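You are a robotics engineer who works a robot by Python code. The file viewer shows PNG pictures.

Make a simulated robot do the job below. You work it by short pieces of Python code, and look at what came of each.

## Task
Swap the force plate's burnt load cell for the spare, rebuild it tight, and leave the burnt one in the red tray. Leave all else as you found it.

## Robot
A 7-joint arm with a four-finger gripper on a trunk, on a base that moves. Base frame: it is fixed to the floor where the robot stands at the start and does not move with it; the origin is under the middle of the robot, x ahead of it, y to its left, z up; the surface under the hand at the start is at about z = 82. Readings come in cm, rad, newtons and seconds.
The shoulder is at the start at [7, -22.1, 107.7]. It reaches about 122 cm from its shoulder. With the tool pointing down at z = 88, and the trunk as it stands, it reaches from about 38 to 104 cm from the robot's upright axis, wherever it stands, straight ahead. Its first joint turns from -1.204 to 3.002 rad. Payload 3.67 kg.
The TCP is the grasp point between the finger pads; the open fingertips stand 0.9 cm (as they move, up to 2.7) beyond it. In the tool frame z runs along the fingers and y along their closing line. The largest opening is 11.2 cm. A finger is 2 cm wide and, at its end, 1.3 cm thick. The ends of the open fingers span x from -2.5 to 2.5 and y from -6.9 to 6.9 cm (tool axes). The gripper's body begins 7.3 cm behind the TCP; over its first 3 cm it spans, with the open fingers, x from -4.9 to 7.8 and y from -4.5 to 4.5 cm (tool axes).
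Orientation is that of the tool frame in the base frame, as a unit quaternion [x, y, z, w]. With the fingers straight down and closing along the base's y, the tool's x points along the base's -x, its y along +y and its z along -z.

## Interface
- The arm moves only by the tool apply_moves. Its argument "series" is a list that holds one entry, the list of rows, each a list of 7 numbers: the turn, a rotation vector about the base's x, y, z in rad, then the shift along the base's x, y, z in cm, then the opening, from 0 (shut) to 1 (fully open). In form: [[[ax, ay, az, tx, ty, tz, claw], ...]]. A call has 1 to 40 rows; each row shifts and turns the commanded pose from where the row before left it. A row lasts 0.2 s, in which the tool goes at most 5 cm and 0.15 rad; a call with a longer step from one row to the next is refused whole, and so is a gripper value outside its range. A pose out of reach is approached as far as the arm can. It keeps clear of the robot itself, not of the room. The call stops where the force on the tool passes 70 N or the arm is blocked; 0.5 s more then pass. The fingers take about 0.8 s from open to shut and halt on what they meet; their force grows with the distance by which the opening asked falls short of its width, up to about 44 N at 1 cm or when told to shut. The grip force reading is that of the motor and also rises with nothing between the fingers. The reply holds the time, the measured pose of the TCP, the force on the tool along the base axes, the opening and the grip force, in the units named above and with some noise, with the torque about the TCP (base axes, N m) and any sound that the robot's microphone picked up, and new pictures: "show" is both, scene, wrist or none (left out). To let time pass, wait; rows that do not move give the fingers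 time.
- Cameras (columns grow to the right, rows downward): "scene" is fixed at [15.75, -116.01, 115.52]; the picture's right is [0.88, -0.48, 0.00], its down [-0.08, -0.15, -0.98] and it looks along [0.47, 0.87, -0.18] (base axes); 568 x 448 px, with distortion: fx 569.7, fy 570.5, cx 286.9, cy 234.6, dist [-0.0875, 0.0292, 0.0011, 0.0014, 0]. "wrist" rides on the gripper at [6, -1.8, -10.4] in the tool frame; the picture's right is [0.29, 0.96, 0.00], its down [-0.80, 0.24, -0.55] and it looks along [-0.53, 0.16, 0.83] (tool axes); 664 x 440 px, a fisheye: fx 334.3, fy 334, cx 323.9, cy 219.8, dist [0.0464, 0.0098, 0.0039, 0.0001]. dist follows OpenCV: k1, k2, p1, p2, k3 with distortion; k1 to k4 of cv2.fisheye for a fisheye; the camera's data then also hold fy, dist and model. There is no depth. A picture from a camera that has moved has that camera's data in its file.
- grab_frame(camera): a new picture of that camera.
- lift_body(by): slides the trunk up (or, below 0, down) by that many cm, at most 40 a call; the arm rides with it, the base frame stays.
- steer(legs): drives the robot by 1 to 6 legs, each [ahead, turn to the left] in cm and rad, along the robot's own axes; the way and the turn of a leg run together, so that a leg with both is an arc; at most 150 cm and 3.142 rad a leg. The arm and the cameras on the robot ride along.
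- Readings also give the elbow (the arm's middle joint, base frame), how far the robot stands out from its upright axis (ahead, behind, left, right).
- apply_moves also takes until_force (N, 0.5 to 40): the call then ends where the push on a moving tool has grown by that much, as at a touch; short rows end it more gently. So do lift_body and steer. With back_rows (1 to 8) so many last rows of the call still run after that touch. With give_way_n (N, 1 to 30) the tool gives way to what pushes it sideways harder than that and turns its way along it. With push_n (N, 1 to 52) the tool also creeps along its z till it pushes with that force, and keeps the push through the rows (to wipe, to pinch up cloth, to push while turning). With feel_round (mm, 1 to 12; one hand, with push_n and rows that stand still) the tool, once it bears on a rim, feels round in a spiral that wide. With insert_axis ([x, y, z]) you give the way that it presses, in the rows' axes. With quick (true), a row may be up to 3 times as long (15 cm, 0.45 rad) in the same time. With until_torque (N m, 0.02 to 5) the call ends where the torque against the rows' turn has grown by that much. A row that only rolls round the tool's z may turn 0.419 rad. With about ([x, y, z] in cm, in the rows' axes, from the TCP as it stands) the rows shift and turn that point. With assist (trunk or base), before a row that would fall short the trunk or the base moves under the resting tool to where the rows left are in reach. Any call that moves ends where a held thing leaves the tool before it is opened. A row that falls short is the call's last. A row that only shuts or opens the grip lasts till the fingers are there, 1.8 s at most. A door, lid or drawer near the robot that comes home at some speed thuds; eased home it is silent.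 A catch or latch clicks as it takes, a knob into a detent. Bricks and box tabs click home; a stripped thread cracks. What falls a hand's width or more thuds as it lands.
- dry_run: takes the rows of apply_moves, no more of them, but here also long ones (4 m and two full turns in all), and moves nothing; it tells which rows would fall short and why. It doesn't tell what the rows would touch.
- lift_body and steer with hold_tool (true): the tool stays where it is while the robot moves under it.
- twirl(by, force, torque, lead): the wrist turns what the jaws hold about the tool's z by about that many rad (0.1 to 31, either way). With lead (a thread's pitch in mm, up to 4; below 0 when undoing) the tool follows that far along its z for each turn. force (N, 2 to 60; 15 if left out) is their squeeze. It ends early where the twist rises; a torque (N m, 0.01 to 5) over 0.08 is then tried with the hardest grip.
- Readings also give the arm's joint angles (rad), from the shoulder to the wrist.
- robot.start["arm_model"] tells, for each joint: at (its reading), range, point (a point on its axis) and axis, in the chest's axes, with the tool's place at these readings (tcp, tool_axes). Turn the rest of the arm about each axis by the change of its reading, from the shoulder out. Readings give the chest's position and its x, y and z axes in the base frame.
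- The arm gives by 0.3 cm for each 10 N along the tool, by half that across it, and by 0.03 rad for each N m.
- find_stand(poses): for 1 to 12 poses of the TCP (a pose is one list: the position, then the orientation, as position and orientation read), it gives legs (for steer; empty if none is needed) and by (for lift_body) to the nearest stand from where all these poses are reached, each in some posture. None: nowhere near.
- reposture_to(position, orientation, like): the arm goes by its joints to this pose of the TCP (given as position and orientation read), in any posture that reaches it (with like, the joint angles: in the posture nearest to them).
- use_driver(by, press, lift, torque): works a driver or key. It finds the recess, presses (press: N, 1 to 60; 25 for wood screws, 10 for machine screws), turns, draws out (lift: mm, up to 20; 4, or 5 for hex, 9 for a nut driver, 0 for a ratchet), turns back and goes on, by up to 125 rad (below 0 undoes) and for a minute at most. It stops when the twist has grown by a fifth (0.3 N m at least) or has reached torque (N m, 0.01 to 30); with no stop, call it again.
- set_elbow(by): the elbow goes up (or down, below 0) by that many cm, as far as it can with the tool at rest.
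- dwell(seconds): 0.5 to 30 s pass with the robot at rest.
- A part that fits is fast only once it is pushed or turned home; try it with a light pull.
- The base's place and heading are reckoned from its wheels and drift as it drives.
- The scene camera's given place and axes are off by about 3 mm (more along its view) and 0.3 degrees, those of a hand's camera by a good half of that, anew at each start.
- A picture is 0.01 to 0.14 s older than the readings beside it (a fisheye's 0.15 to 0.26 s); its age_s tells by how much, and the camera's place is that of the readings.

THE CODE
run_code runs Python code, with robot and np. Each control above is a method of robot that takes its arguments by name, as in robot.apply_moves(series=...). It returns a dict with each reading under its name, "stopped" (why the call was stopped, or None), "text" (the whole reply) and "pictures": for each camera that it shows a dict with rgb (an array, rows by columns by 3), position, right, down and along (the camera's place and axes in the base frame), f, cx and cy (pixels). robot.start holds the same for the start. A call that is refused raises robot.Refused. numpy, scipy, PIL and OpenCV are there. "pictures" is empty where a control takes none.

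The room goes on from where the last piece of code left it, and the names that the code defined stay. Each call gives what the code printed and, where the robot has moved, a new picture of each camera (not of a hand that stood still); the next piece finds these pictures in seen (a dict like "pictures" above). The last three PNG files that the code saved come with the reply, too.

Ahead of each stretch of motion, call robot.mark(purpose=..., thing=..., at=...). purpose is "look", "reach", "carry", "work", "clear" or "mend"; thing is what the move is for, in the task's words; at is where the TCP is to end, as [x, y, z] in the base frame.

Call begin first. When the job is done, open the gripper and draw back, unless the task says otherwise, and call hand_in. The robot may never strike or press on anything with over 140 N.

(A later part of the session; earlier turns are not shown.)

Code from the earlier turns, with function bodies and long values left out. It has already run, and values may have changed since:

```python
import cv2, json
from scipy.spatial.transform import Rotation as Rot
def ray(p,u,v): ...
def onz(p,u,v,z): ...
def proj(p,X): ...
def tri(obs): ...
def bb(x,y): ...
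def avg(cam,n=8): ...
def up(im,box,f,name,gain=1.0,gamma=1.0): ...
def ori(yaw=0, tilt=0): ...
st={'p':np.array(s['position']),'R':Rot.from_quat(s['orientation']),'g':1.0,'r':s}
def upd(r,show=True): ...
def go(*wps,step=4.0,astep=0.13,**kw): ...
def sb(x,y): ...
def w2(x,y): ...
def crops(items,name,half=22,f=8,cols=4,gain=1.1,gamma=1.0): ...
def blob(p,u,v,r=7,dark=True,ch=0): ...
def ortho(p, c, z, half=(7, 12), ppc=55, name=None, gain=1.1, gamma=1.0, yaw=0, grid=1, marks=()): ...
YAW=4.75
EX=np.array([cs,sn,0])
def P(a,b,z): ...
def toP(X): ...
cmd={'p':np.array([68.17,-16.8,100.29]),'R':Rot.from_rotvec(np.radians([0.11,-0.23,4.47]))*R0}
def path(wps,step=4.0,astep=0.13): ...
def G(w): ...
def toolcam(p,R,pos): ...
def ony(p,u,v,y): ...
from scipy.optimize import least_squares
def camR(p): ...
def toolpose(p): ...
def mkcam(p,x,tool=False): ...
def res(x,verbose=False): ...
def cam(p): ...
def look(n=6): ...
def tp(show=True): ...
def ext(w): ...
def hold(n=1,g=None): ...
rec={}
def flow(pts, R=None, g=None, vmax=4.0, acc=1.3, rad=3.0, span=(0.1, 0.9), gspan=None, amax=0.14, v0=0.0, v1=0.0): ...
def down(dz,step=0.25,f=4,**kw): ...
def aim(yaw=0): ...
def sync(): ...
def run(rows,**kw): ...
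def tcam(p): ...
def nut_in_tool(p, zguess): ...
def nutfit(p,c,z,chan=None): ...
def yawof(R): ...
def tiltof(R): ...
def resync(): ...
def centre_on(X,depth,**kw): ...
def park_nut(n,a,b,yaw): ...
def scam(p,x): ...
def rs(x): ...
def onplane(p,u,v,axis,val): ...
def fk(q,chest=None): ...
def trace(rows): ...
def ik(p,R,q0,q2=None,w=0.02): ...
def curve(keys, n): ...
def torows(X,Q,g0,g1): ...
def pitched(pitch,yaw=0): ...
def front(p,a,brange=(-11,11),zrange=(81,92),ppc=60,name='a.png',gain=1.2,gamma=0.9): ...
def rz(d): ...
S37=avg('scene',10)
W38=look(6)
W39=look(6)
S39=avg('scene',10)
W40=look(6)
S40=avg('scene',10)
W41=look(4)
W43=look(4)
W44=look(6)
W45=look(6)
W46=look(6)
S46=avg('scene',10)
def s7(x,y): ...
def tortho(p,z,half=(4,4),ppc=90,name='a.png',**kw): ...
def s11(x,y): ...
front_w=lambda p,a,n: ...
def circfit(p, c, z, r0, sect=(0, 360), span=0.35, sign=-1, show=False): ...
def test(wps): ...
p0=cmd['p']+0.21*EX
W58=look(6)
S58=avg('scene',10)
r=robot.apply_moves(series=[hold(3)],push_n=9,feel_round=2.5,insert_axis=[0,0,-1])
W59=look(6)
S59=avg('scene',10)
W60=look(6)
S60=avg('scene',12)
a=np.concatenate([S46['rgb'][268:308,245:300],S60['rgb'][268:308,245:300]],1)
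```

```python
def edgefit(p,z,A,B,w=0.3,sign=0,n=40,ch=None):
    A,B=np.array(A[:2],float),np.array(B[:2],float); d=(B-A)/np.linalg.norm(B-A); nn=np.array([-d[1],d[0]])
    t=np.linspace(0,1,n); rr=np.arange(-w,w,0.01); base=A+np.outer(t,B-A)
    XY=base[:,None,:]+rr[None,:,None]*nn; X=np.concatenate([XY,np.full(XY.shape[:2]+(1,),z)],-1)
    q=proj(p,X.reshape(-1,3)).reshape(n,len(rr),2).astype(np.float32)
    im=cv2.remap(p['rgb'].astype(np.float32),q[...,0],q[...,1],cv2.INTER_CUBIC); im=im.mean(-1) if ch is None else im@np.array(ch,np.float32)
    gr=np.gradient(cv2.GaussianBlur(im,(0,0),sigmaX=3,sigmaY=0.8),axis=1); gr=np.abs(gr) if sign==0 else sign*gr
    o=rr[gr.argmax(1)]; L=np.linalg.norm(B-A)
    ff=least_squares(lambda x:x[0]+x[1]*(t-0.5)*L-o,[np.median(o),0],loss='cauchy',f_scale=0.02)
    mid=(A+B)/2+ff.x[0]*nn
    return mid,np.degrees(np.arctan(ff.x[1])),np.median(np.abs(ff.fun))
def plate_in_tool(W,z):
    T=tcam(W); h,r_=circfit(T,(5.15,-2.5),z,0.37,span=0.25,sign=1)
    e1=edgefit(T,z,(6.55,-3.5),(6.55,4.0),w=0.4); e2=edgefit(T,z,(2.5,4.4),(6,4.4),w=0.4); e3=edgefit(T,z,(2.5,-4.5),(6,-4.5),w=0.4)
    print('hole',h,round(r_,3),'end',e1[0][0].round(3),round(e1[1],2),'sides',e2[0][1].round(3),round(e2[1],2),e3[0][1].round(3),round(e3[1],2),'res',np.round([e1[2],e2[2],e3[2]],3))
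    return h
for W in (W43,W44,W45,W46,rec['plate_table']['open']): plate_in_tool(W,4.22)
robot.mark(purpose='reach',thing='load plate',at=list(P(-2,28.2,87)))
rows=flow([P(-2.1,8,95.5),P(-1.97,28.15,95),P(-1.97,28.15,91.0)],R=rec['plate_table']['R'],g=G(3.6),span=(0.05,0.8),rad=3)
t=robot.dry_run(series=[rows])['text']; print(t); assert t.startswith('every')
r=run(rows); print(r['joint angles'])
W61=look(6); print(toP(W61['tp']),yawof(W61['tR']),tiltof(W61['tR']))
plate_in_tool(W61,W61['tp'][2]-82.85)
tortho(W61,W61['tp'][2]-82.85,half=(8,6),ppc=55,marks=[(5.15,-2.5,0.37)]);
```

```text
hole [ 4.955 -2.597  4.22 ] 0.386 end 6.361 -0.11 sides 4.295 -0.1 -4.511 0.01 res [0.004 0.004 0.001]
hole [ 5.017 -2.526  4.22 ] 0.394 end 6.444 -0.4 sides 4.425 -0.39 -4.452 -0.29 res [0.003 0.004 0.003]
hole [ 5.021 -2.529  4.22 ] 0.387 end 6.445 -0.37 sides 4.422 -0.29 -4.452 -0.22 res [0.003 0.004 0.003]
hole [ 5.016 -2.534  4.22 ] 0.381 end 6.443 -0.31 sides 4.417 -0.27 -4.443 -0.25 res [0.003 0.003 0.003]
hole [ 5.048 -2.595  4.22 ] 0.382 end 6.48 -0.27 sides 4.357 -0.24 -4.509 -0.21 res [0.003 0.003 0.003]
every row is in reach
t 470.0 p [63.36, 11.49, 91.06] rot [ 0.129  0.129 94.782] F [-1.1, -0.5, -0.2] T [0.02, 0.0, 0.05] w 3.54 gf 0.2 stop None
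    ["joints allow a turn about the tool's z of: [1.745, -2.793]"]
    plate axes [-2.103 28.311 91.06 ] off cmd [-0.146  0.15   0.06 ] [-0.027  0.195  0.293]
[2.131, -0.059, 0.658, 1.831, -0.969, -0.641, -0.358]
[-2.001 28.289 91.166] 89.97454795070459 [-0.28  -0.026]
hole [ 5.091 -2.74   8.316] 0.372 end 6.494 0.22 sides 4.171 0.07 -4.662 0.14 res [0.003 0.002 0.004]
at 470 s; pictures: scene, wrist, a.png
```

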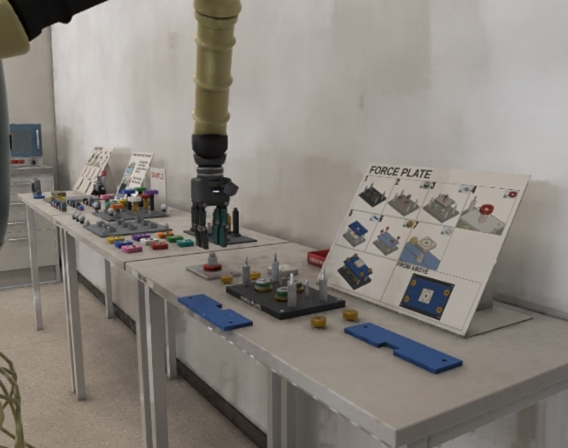

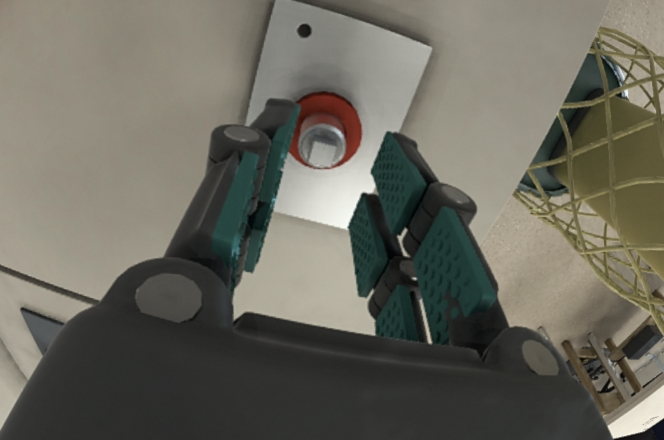

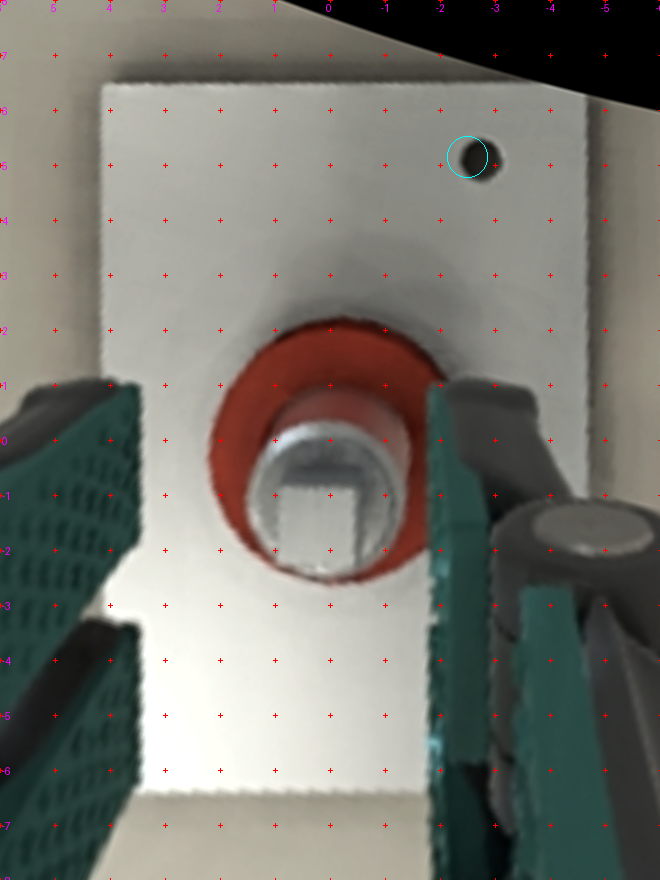

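```python
tgt=cmd['p']+cmd['R'].apply([0.05,-0.23,4.17])
r=go((tgt+[0,0,2.2],rz(-0.42)*cmd['R'],None,1.0),(tgt,None,None,0.55),until_force=5)
W62=look(4); plate_in_tool(W62,4.22)
robot.mark(purpose='carry',thing='load plate',at=list(P(0,0,90.8)))
run(hold(2,G(1.0)))
W63=look(6); plate_in_tool(W63,4.22); print(toP(W63['tp']),yawof(W63['tR']),tiltof(W63['tR']))
print('then',toP(rec['plate_seat']['cmd']),yawof(rec['plate_seat']['R']),yawof(W44['tR']),yawof(W45['tR']),'now cmd',toP(cmd['p']),yawof(cmd['R']))
```

```text
t 472.1 p [63.79, 11.4, 86.86] rot [ 0.257  0.257 94.134] F [-0.4, 0.4, -0.8] T [0.01, -0.02, -0.04] w 3.54 gf 0.1 stop None
    ["joints allow a turn about the tool's z of: [1.745, -2.793]"]
    plate axes [-1.682 28.186 86.86 ] off cmd [0.049 0.09  0.03 ] [-0.032  0.358  0.065]
hole [ 4.866 -2.332  4.22 ] 0.383 end 6.313 -0.34 sides 4.651 -0.41 -4.268 -0.35 res [0.003 0.003 0.004]
t 472.9 p [63.82, 11.38, 86.84] rot [ 0.257  0.129 94.134] F [-0.2, -0.5, -0.1] T [0.0, -0.05, 0.01] w 2.17 gf 43.8 stop None
    ['mean force: [-0.39, 0.03, 0.0]', "joints allow a turn about the tool's z of: [1.745, -2.793]"]
    plate axes [-1.653 28.164 86.84 ] off cmd [0.079 0.07  0.01 ] [0.052 0.28  0.065]
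hole [ 5.03  -2.486  4.22 ] 0.387 end 6.45 0.41 sides 4.553 0.35 -4.449 0.46 res [0.003 0.003 0.003]
[-1.807 28.134 86.801] 89.4550662751285 [-0.266 -0.07 ]
then [-0.13 -0.24 90.55] 89.73888052518839 89.59514284368396 89.59687881005692 now cmd [-1.738 28.1   86.83 ] 89.3188805251884
at 473 s; pictures: scene, wrist
```

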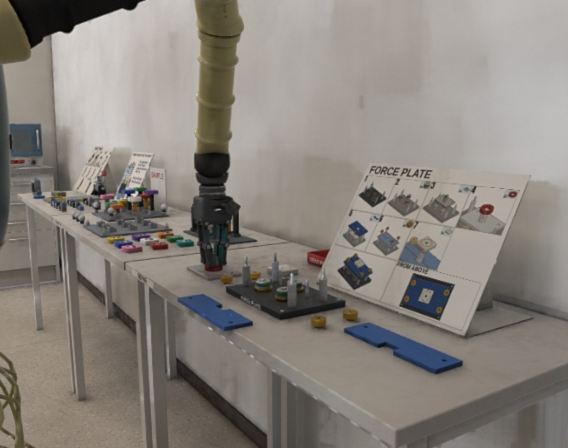

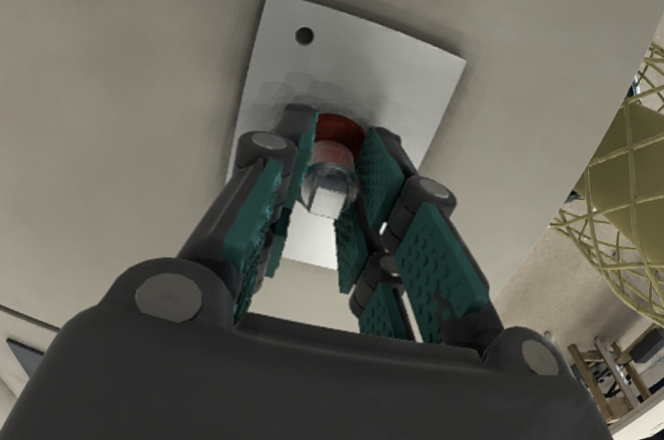

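```python
Rp=aim(90.1); seatp=P(-0.02,-0.15,90.6)
rows=flow([cmd['p']+[0,0,10.5],seatp+[0,0,6.8],seatp+[0,0,1.35]],R=Rp,rad=2.5,vmax=3.5,acc=1.0)
t=robot.dry_run(series=[rows+[[0,0,0,0,0,-1.5,0.1]]])['text']; print(t); assert t.startswith('every')
r=run(rows); print(r['joint angles'])
W64=look(10); plate_in_tool(W64,4.02); print(toP(W64['tp']),yawof(W64['tR']),tiltof(W64['tR']))
crops([(W44,303,36),(W45,303,36),(W64,304,36)],'a.png',half=16,f=14,cols=3,gain=1.5,gamma=0.7)
up(np.concatenate([W45['rgb'][:330,170:530],W64['rgb'][:330,170:530]],1),(0,0,720,330),2,'b.png',1.2,0.9)
S64=avg('scene',10); up(S64['rgb'],(230,240,340,320),9,'c.png',1.3,0.8)
```

```text
every row is in reach
t 476.6 p [67.74, -16.87, 92.13] rot [-0.     0.386 94.782] F [0.0, 0.4, -2.8] T [0.0, 0.01, 0.02] w 2.13 gf 43.9 stop None
    ["joints allow a turn about the tool's z of: [4.538, -2.443]"]
    plate axes [-0.086 -0.314 92.13 ] off cmd [-0.052 -0.169  0.18 ] [-0.253  0.233 -0.068]
[2.201, 0.38, 0.435, 1.955, -1.11, -0.653, -0.668]
hole [ 5.037 -2.481  4.02 ] 0.379 end 6.443 0.4 sides 4.468 0.37 -4.424 0.53 res [0.003 0.003 0.002]
[-0.061 -0.153 92.001] 90.15505171538047 [-0.316 -0.278]
at 477 s; pictures: scene, wrist, a.png, b.png, c.png
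```

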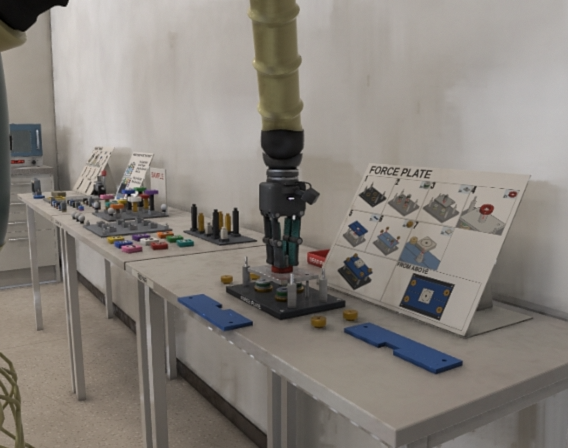

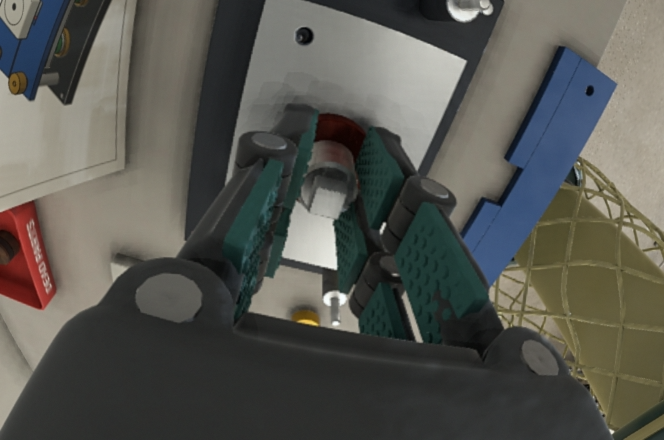

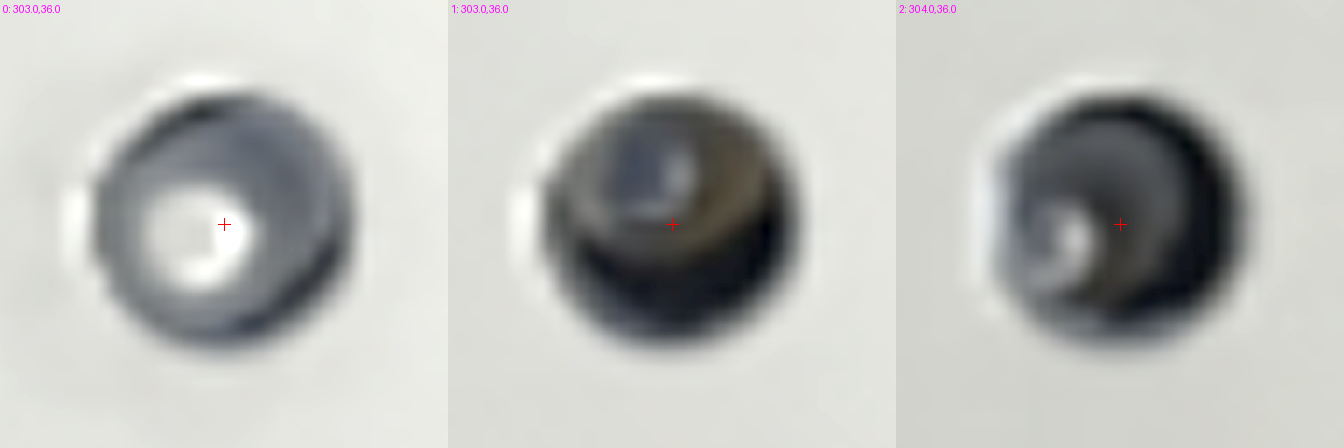

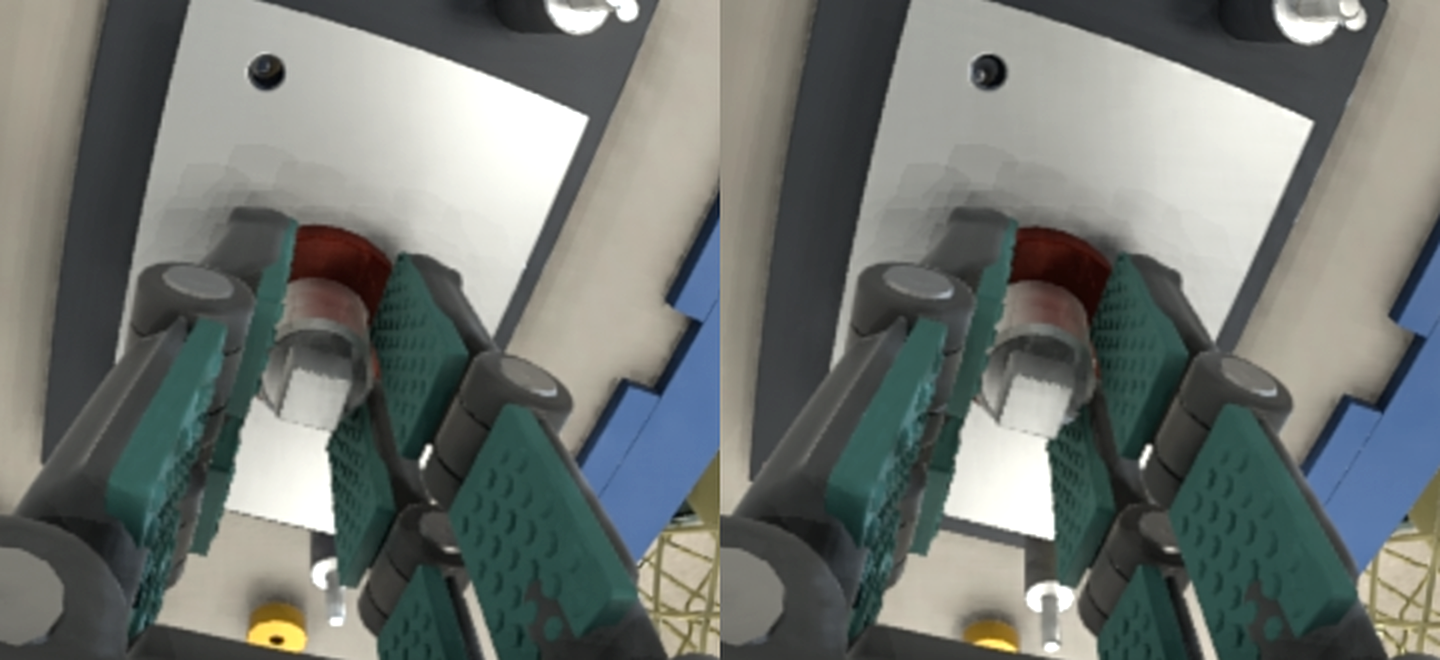

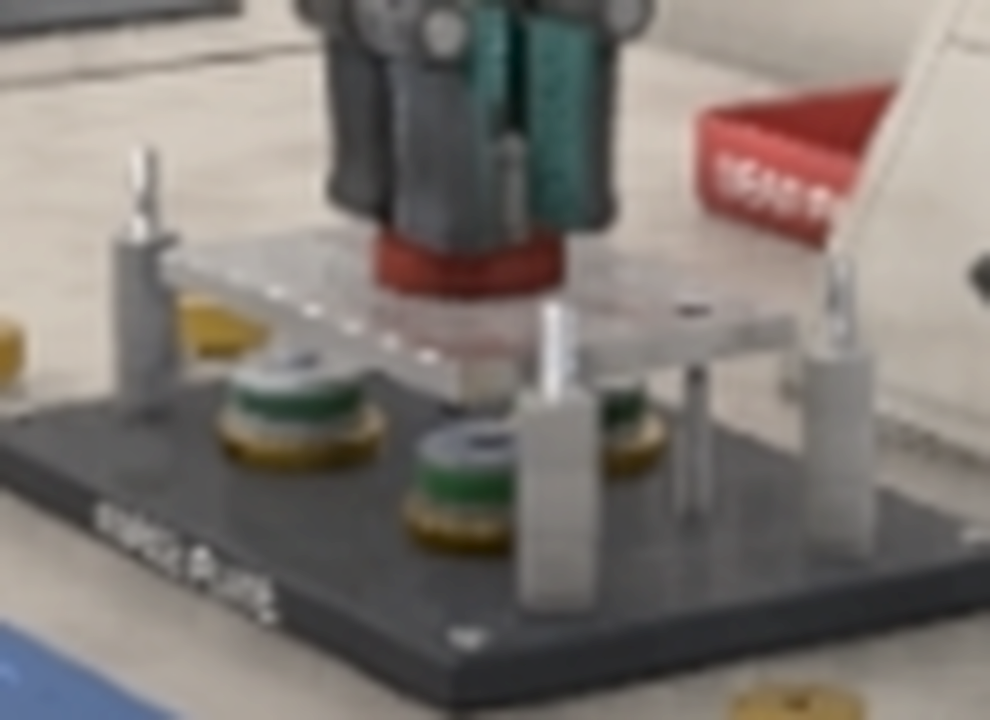

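```python
T=tcam(W64); tip=onz(T,304+(1050-1120)/14,36+(243-224)/14,4.02+1.45); print('tip',tip)
T4=tcam(W44); print('tip then',onz(T4,303+(197-224)/14,36+(238-224)/14,4.22+0.05))
for W,z in ((W44,7.55),(W45,9.75),(W64,8.8)):
    T=tcam(W); print([ (np.round(e[0],2),round(e[1],2),round(e[2],3)) for e in (edgefit(T,z,(-8,-7.5),(6,-7.5),w=0.5),edgefit(T,z,(1,7.5),(7,7.5),w=0.5))])
```

```text
tip [ 4.833 -2.735  5.47 ]
tip then [ 4.946 -2.59   4.27 ]
[(array([-1.  , -7.54]), np.float64(-0.24), np.float64(0.005)), (array([4.  , 7.52]), np.float64(0.02), np.float64(0.006))]
[(array([-1.  , -7.74]), np.float64(-0.18), np.float64(0.005)), (array([4.  , 7.43]), np.float64(0.12), np.float64(0.005))]
[(array([-1.  , -7.81]), np.float64(0.38), np.float64(0.005)), (array([4. , 7.3]), np.float64(0.28), np.float64(0.006))]
at 477 s; pictures: none, as the robot has not moved
```

```python
p0=cmd['p']+cmd['R'].apply([-0.14,-0.22,0])
r=go((p0-[0,0,0.15],rz(0.15)*cmd['R'],None,0.2),(p0-[0,0,1.9],None,None,0.16),until_force=7)
W65=look(8); plate_in_tool(W65,4.02); print(toP(W65['tp']),yawof(W65['tR']),tiltof(W65['tR']))
crops([(W44,303,36),(W65,304,36)],'a.png',half=16,f=14,cols=3,gain=1.2,gamma=0.8)
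S65=avg('scene',10)
a=np.concatenate([S40['rgb'][255:315,235:335],S65['rgb'][255:315,235:335]],0); up(a,(0,0,100,120),9,'c.png',1.3,0.8)
```

```text
t 479.7 p [68.05, -16.62, 90.59] rot [-0.     0.515 94.781] F [-1.1, -0.4, -1.6] T [0.04, 0.03, 0.03] w 2.13 gf 43.8 stop stopped in row 13: the force on the tool changed by as much as was asked; the commanded pose now lies on the row's line, as far along as the tool got
    ["joints allow a turn about the tool's z of: [4.712, -2.443]", "stopped in row 13: the force on the tool changed by as much as was asked; the commanded pose now lies on the row's line, as far along as the tool got"]
    plate axes [ 0.243 -0.09  90.59 ] off cmd [ 0.05  -0.077  0.   ] [-0.338  0.31  -0.218]
hole [ 5.039 -2.467  4.02 ] 0.392 end 6.44 0.4 sides 4.469 0.35 -4.421 0.52 res [0.003 0.002 0.004]
[ 0.216 -0.023 90.498] 90.16528403133071 [-0.341 -0.316]
at 480 s; pictures: scene, wrist, a.png, c.png
```

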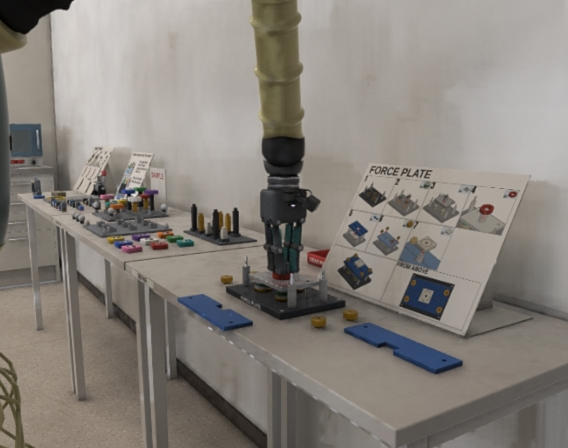

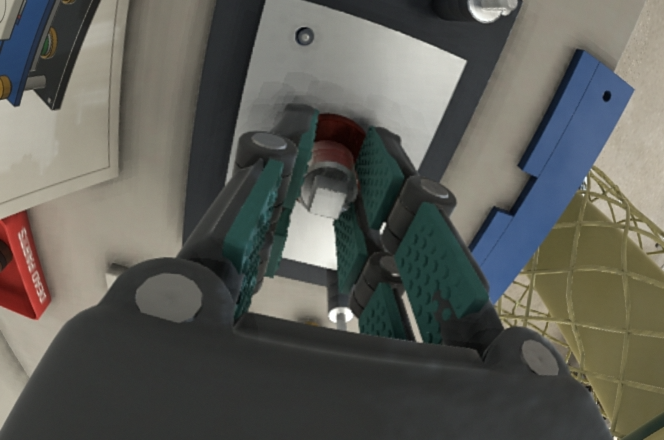

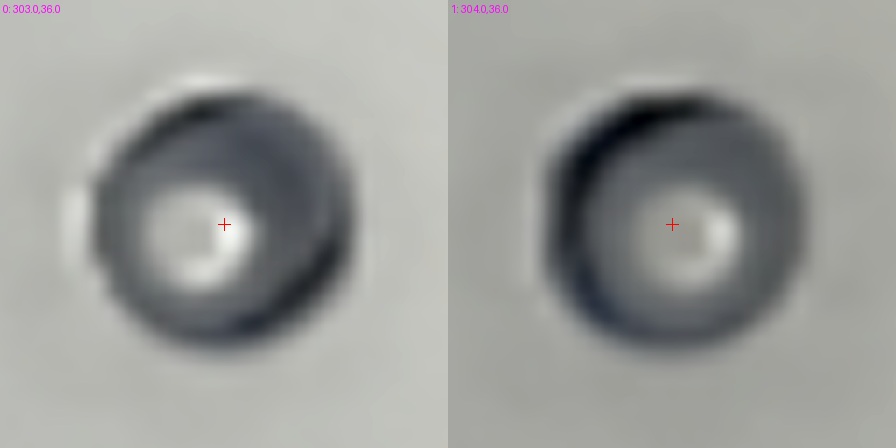

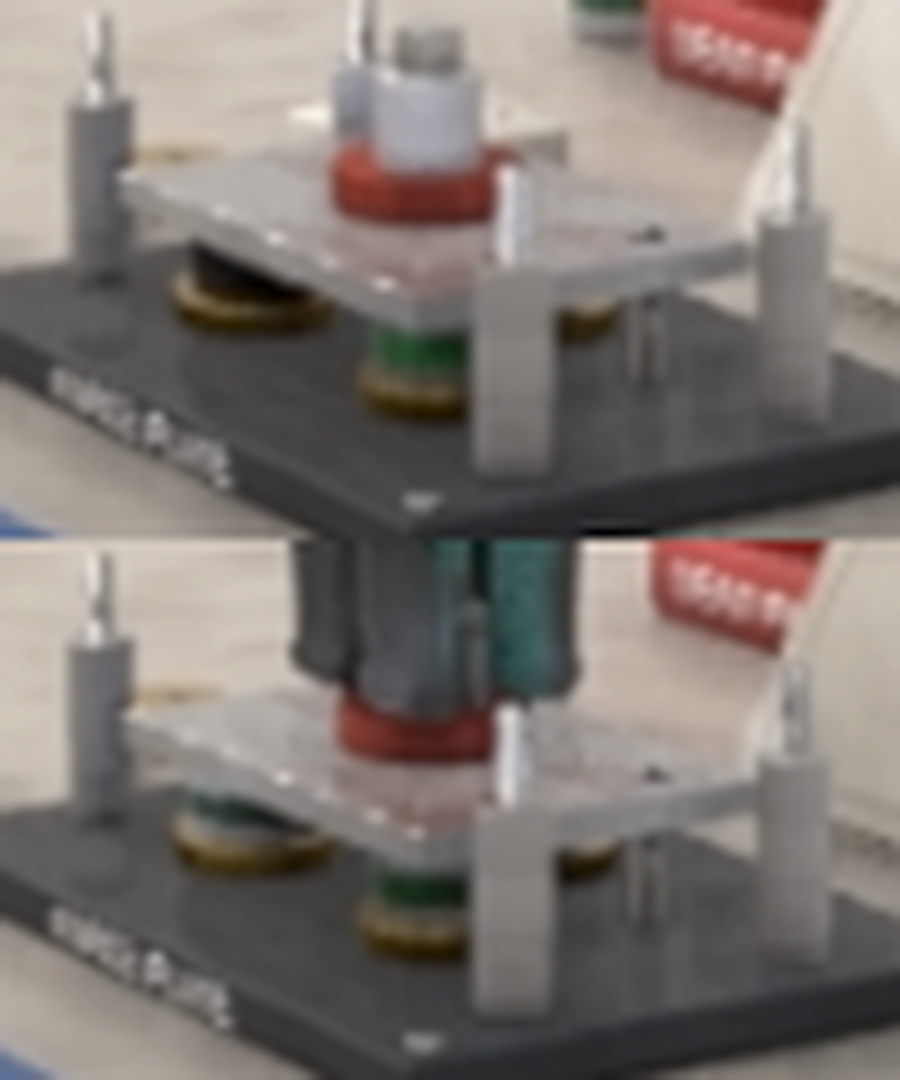

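```python
def half_in_tool(W,z,hy=-0.6,x0=4.45,show=True):
    T=tcam(W); BL=[-0.6,0,0.6]
    h,r_=circfit(T,(x0,hy),z,0.39,span=0.25,sign=0)
    e0=edgefit(T,z,(h[0]+1.6,-2.3),(h[0]+1.6,2.3),w=0.35,ch=BL)
    e1=edgefit(T,z,(3.0,2.85),(5.7,2.85),w=0.45,ch=BL); e2=edgefit(T,z,(3.0,-2.85),(5.7,-2.85),w=0.45,ch=BL)
    ly=h[1]+(1.95 if hy<0 else -1.95)
    e3=edgefit(T,z,(-2.3,ly),(5.6,ly),w=0.3,sign=1)
    if show: print('hole',h,round(r_,3),'end',e0[0][0].round(3),round(e0[1],2),'sides',e1[0][1].round(3),e2[0][1].round(3),'w',(e1[0][1]-e2[0][1]).round(3),'seam',e3[0][1].round(3),'yaw',round(e3[1],2),'res',np.round([e0[2],e1[2],e2[2],e3[2]],3))
    return h,e3[1],e1[0][1]-e2[0][1],(e1[0][1]+e2[0][1])/2
for W in (W38,W39,W40,W41): half_in_tool(W,1.75)
robot.mark(purpose='clear',thing='load plate',at=list(cmd['p']+[0,0,6]))
run(hold(1,G(3.6)))
W66=look(4); plate_in_tool(W66,4.02)
T_=rec['rear_table']
robot.mark(purpose='reach',thing='rear cover half',at=list(T_['meas']))
rows=flow([cmd['p']+[0,0,6],P(1.05,-36.9,96),P(1.05,-36.9,87.6)],R=aim(89.75),g=G(6.8),span=(0.2,0.8),rad=3.5)
t=robot.dry_run(series=[rows+[[0,0,0,0,0,-3.2,0.6]]])['text']; print(t); assert t.startswith('every')
r=run(rows); print(r['joint angles'])
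W67=look(6); print(toP(W67['tp']),yawof(W67['tR']),tiltof(W67['tR']))
half_in_tool(W67,W67['tp'][2]-82.85)
tortho(W67,W67['tp'][2]-82.85,half=(8,5),ppc=55,marks=[(4.45,-0.6,0.39)]);
```

```text
hole [ 4.342 -0.604  1.75 ] 0.326 end 6.022 -0.02 sides 2.903 -2.858 w 5.761 seam 1.384 yaw 0.07 res [0.    0.003 0.002 0.003]
hole [ 4.395 -0.63   1.75 ] 0.404 end 6.018 0.02 sides 2.9 -2.859 w 5.759 seam 1.383 yaw 0.13 res [0.003 0.005 0.002 0.003]
hole [ 4.392 -0.633  1.75 ] 0.405 end 6.013 -0.03 sides 2.891 -2.86 w 5.751 seam 1.383 yaw 0.08 res [0.001 0.001 0.001 0.002]
hole [ 4.447 -0.602  1.75 ] 0.408 end 6.057 0.0 sides 2.899 -2.811 w 5.711 seam 1.408 yaw 0.01 res [0.    0.002 0.001 0.   ]
t 480.2 p [68.08, -16.65, 90.56] rot [-0.     0.515 94.781] F [0.0, -0.2, 0.2] T [0.01, 0.03, -0.01] w 3.59 gf 0.0 stop None
    ['mean force: [-0.53, -0.51, -0.32]', "joints allow a turn about the tool's z of: [4.712, -2.443]"]
    plate axes [ 0.271 -0.123 90.56 ] off cmd [ 0.08  -0.107 -0.03 ] [-0.338  0.31  -0.218]
hole [ 5.007 -2.451  4.02 ] 0.393 end 6.408 0.42 sides 4.48 0.3 -4.405 0.58 res [0.003 0.004 0.003]
every row is in reach
t 483.8 p [71.95, -53.17, 87.53] rot [-0.257  0.515 94.619] F [-1.0, -0.6, -0.1] T [0.01, -0.02, 0.01] w 6.71 gf 0.1 stop None
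    ["joints allow a turn about the tool's z of: [5.934, -1.745]"]
    plate axes [  1.103 -36.838  87.53 ] off cmd [ 0.048  0.066 -0.07 ] [-0.492  0.143  0.12 ]
[2.176, 0.86, 0.267, 1.639, -1.108, -0.796, -1.325]
[  1.203 -36.966  87.465] 89.90406235329897 [-0.264 -0.512]
hole [ 4.267 -0.56   4.615] 0.397 end 5.872 0.07 sides 2.914 -2.781 w 5.696 seam 1.435 yaw -0.0 res [0.004 0.004 0.003 0.004]
at 484 s; pictures: scene, wrist, a.png
```

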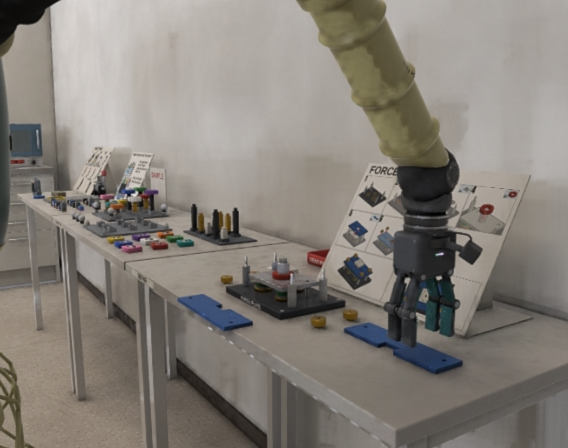

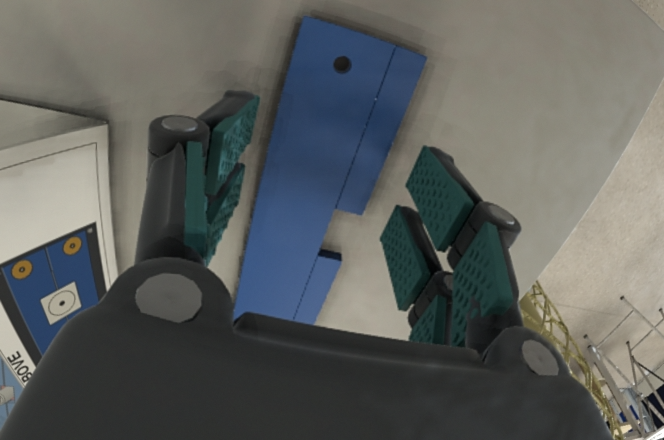

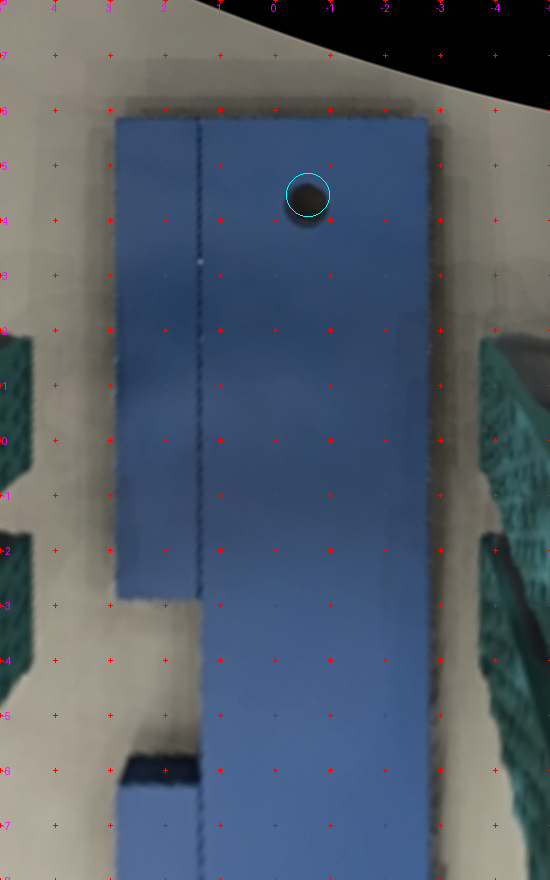

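```python
cmd['R']=Rot.from_rotvec(np.radians([-0.38,0.22,0.05]))*cmd['R']
tgt=cmd['p']+cmd['R'].apply([-0.12,0.04,2.9])
r=go((tgt+[0,0,1.2],aim(89.85),None,0.9),(tgt,None,None,0.4),until_force=5)
W68=look(4); half_in_tool(W68,1.75); print(toP(W68['tp']),yawof(W68['tR']),tiltof(W68['tR']))
```

```text
t 485.6 p [71.8, -53.08, 84.54] rot [-0.129 -0.129 94.698] F [-0.1, -0.2, -0.2] T [0.01, 0.01, 0.01] w 6.71 gf 0.0 stop None
    ["joints allow a turn about the tool's z of: [5.934, -1.745]"]
    plate axes [  0.961 -36.736  84.54 ] off cmd [-0.041  0.059 -0.16 ] [ 0.006 -0.162  0.098]
hole [ 4.429 -0.823  1.75 ] 0.405 end 6.06 0.05 sides 2.707 -3.052 w 5.758 seam 1.197 yaw 0.01 res [0.001 0.004 0.002 0.001]
[  1.036 -36.841  84.584] 89.93464714636798 [-0.02   0.031]
at 486 s; pictures: scene, wrist
```

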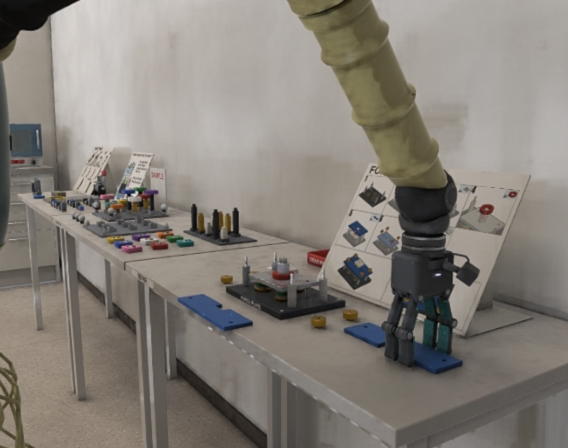

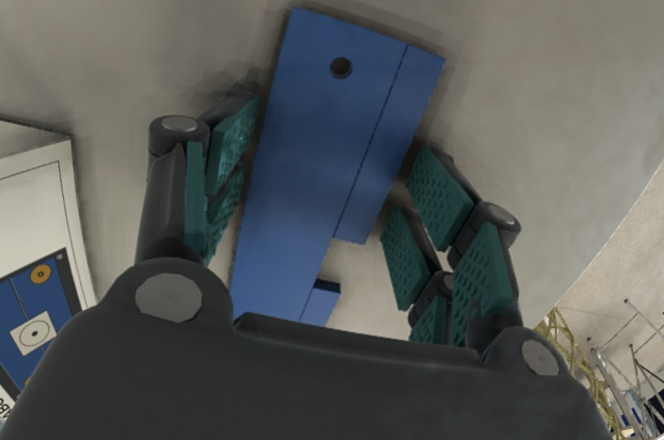

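```python
robot.mark(purpose='carry',thing='rear cover half',at=list(P(3.07,-4.5,90.35)))
run([[0,0,0,*map(float,0.12*EX),G(4.6)]]+hold(2,G(4.6)))
W69=look(4); half_in_tool(W69,1.75)
seat=P(3.07,-4.52,90.42)
rows=flow([cmd['p']+[0,0,11],seat+[0,0,5.3],seat+[0,0,2.75]],R=aim(89.8),rad=3,vmax=3.5,acc=1.0)
t=robot.dry_run(series=[rows+[[0,0,0,0,0,-3,0.4]]])['text']; print(t); assert t.startswith('every')
r=run(rows); print(r['joint angles'])
W70=look(10); half_in_tool(W70,1.75); print(toP(W70['tp']),yawof(W70['tR']),tiltof(W70['tR']))
crops([(W38,346,70),(W39,346,70),(W70,346,70)],'a.png',half=16,f=14,cols=3,gain=1.8,gamma=0.7)
up(np.concatenate([W39['rgb'][:350,200:540],W70['rgb'][:350,200:540]],1),(0,0,680,350),2,'b.png',1.2,0.9)
S70=avg('scene',10)
a=np.concatenate([S39['rgb'][235:295,245:345],S70['rgb'][235:295,245:345]],0); up(a,(0,0,100,120),9,'c.png',1.3,0.8)
```

```text
t 486.3 p [71.86, -53.22, 84.57] rot [-0.129 -0.    94.698] F [-0.3, 1.0, 1.7] T [-0.19, 0.05, -0.02] w 5.73 gf 43.6 stop None
    ['mean force: [-0.2, -0.25, 2.46]', "joints allow a turn about the tool's z of: [5.934, -1.745]"]
    plate axes [  1.009 -36.88   84.57 ] off cmd [-0.101 -0.091 -0.13 ] [-0.078 -0.084  0.098]
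hole [ 4.327 -0.626  1.75 ] 0.402 end 5.949 0.27 sides 2.89 -2.845 w 5.735 seam 1.379 yaw 0.32 res [0.003 0.005 0.002 0.003]
every row is in reach
t 489.8 p [71.16, -20.92, 93.33] rot [-0.257 -0.    94.698] F [-0.4, -0.9, -1.0] T [-0.03, 0.01, -0.02] w 5.73 gf 43.7 stop None
    ["joints allow a turn about the tool's z of: [4.887, -2.269]"]
    plate axes [ 2.987 -4.633 93.33 ] off cmd [-0.074 -0.12   0.16 ] [-0.155 -0.168  0.148]
[2.201, 0.447, 0.433, 1.88, -1.068, -0.709, -0.796]
hole [ 4.334 -0.629  1.75 ] 0.408 end 5.953 0.19 sides 2.89 -2.844 w 5.734 seam 1.379 yaw 0.26 res [0.003 0.003 0.003 0.003]
[ 3.248 -4.503 93.185] 89.97298684718021 [ 0.088 -0.024]
at 490 s; pictures: scene, wrist, a.png, b.png, c.png
```

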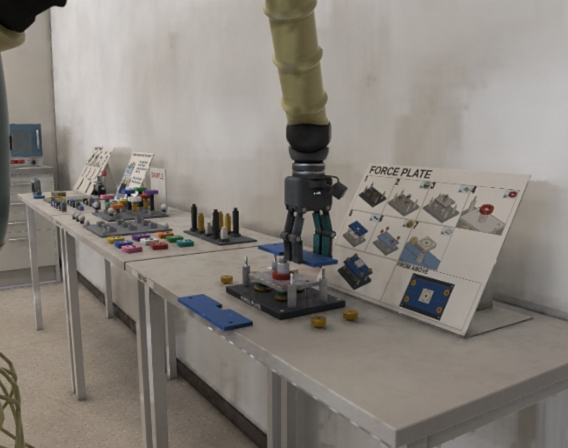

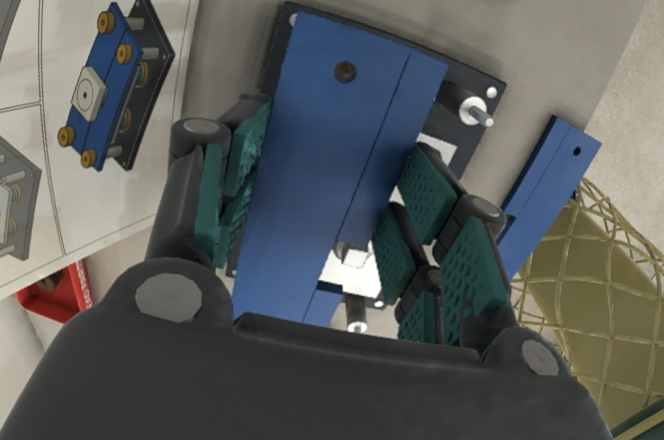

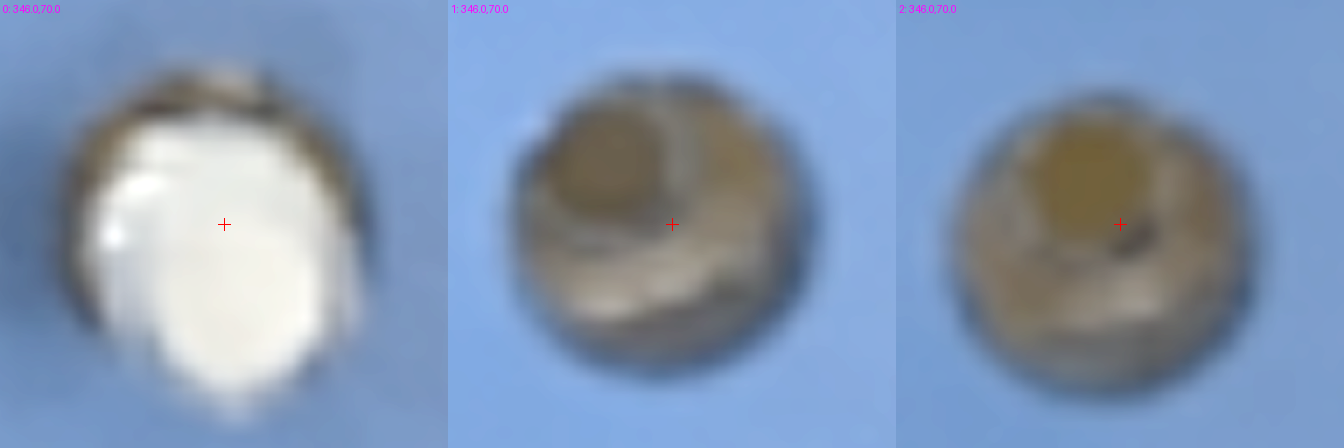

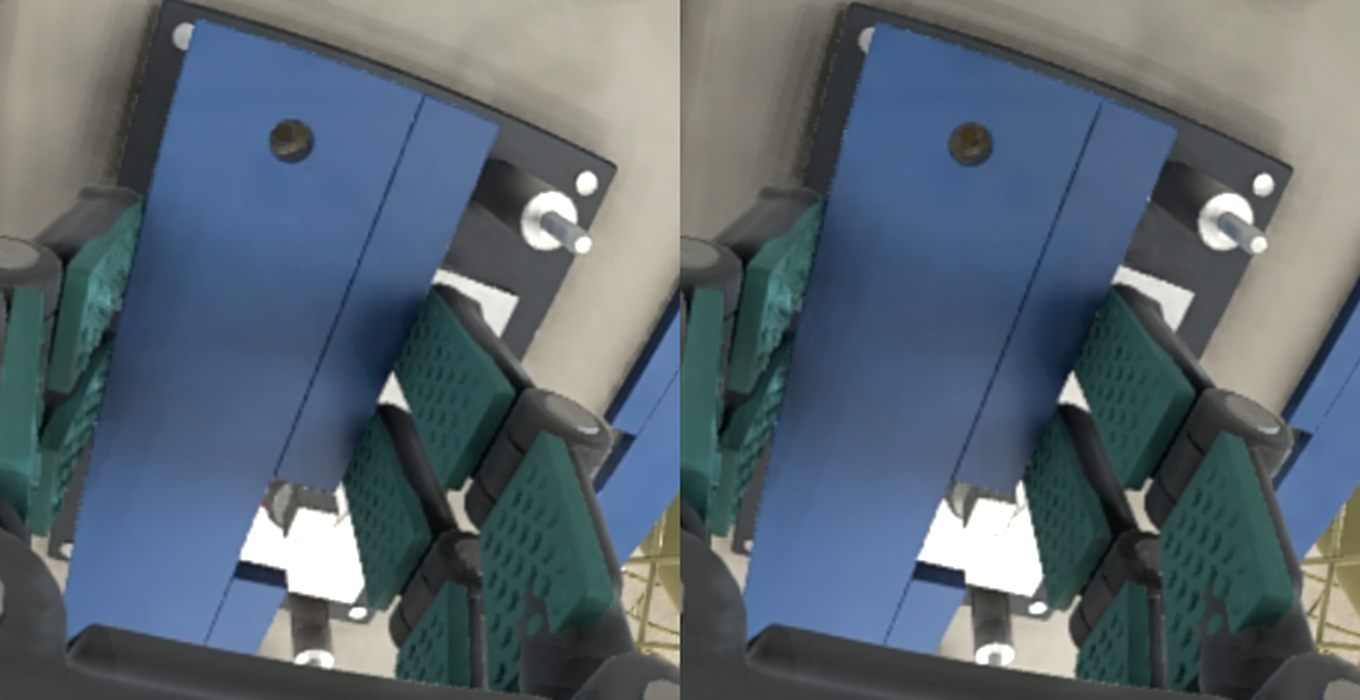

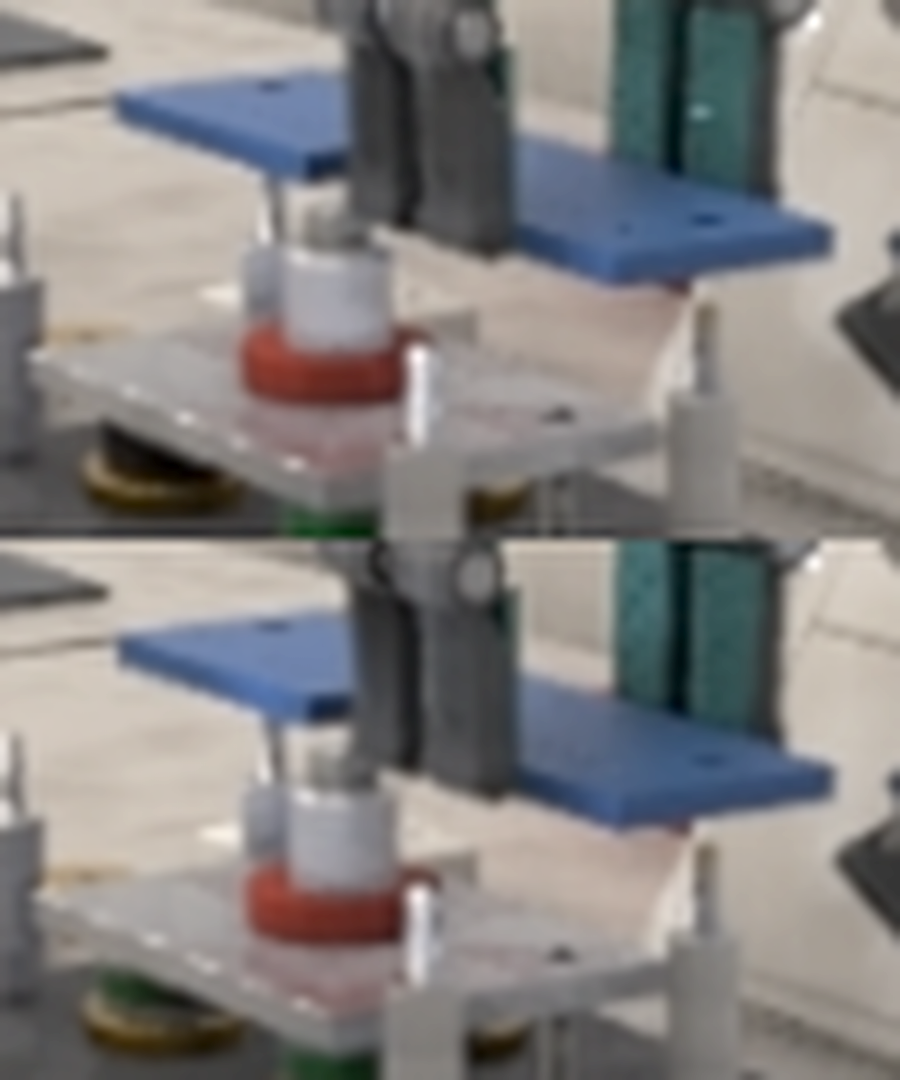

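```python
def base_in_tool(W,zt,ya):
    # zt: depth of the base's top; ya: tool y of the plate's middle line; returns the yaw from the base's right end and from the screws
    T=tcam(W); e=edgefit(T,zt,(6.5,ya+1.0),(6.5,ya+6.5),w=0.5)
    s1=circfit(T,(5.8,ya+6.6),zt-0.08,0.4,span=0.3,sign=-1)[0]; s2=circfit(T,(-14.8,ya+6.6),zt-0.08,0.45,span=0.4,sign=-1)[0]
    print('  base end',e[0].round(3),round(e[1],2),'screws',s1[:2],s2[:2],'yaw',np.degrees(np.arctan2(s1[1]-s2[1],s1[0]-s2[0])).round(2))
for W,px,z in ((W39,(346+(606-672)/14,70+(165-224)/14),3.35),(W70,(346+(1088-1120)/14,70+(178-224)/14),3.27)):
    T=tcam(W); print('tip',onz(T,*px,z)); base_in_tool(W,z+6.75,3.0)
    pf=circfit(T,(4.3,6.6),z+2.15,0.8,span=0.3,sign=-1); print('  FR post',pf)
    e=edgefit(T,z+6.75,(-12,-4.4),(-9,-4.4),w=0.6); e2=edgefit(T,z+6.75,(3.2,-4.4),(6.2,-4.4),w=0.6); print('  back edge',e[0],e2[0],np.degrees(np.arctan2(e2[0][1]-e[0][1],e2[0][0]-e[0][0])))
tortho(W70,3.27+6.75,half=(17,12),ppc=35);
```

```text
tip [ 4.34  -0.682  3.35 ]
  base end [6.563 6.75 ] -0.09 screws [5.551 9.677] [-14.845   9.61 ] yaw 0.19
  FR post (array([4.321, 6.625, 5.5  ]), np.float64(0.7791529728585572))
  back edge [-10.5    -4.209] [ 4.7   -4.871] -2.4908388483628245
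tip [ 4.342 -0.585  3.27 ]
  base end [6.444 6.75 ] 0.12 screws [5.457 9.549] [-14.449   9.433] yaw 0.33
  FR post (array([4.276, 6.506, 5.42 ]), np.float64(0.7551887683687253))
  back edge [-10.5    -4.308] [ 4.7   -4.663] -1.3364502125084092
at 490 s; pictures: a.png
```

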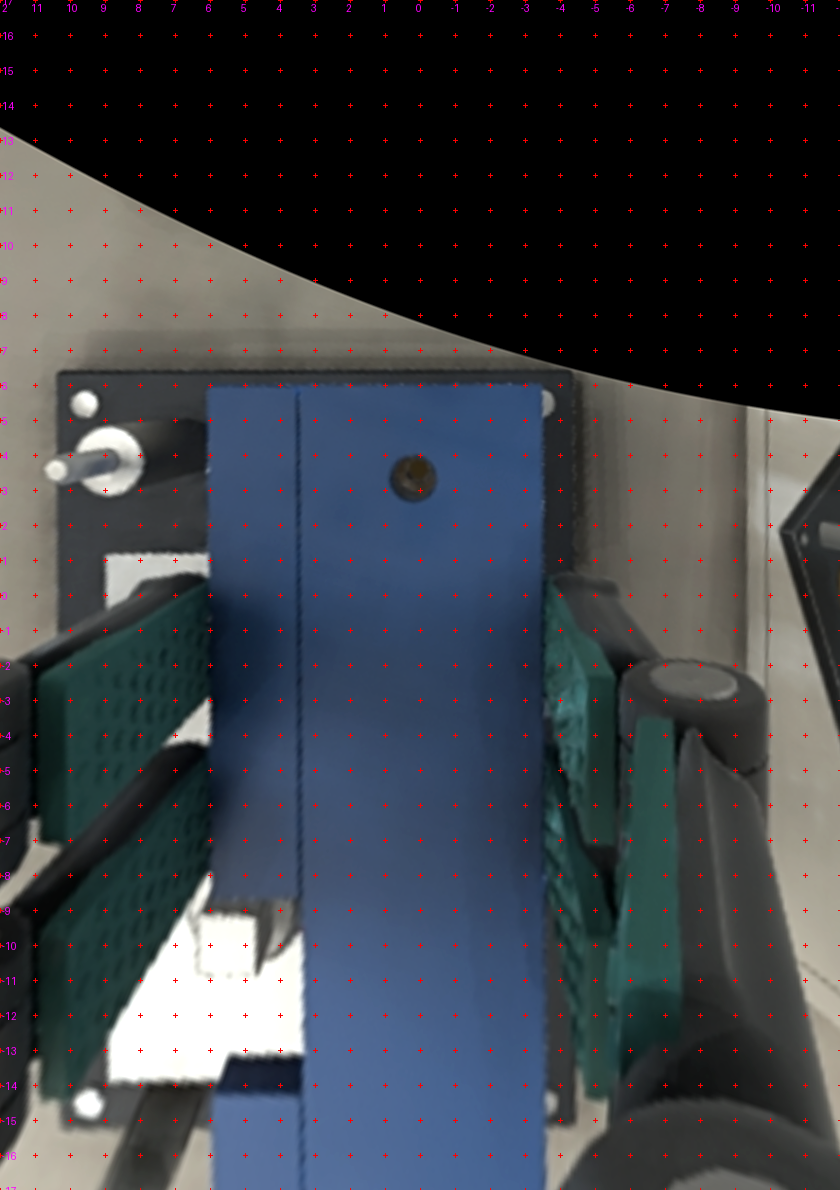

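```python
p0=cmd['p']+cmd['R'].apply([0,0.03,0])
r=go((p0-[0,0,0.5],None,None,0.3),(p0-[0,0,1.3],None,None,0.16),(p0-[0,0,2.5],None,None,0.3),(p0-[0,0,3.3],None,None,0.16),until_force=6)
W71=look(6); half_in_tool(W71,1.75); print(toP(W71['tp']),yawof(W71['tR']),tiltof(W71['tR']))
S71=avg('scene',10)
a=np.concatenate([S37['rgb'][240:300,245:345],S71['rgb'][240:300,245:345]],0); up(a,(0,0,100,120),9,'c.png',1.3,0.8)
```

```text
t 493.4 p [71.15, -20.84, 90.47] rot [-0.257 -0.    94.698] F [-0.3, 1.1, 1.2] T [-0.16, 0.01, 0.0] w 5.73 gf 43.9 stop stopped in row 16: the force on the tool changed by as much as was asked; the commanded pose now lies on the row's line, as far along as the tool got
    ["joints allow a turn about the tool's z of: [5.061, -2.269]", "stopped in row 16: the force on the tool changed by as much as was asked; the commanded pose now lies on the row's line, as far along as the tool got"]
    plate axes [ 2.983 -4.553 90.47 ] off cmd [-0.054 -0.037  0.   ] [-0.155 -0.168  0.148]
hole [ 4.359 -0.623  1.75 ] 0.345 end 5.959 0.0 sides 2.888 -2.85 w 5.738 seam 1.378 yaw 0.15 res [0.    0.003 0.    0.003]
[ 2.957 -4.42  90.36 ] 89.96671080584301 [ 0.041 -0.084]
at 493 s; pictures: scene, wrist, c.png
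```

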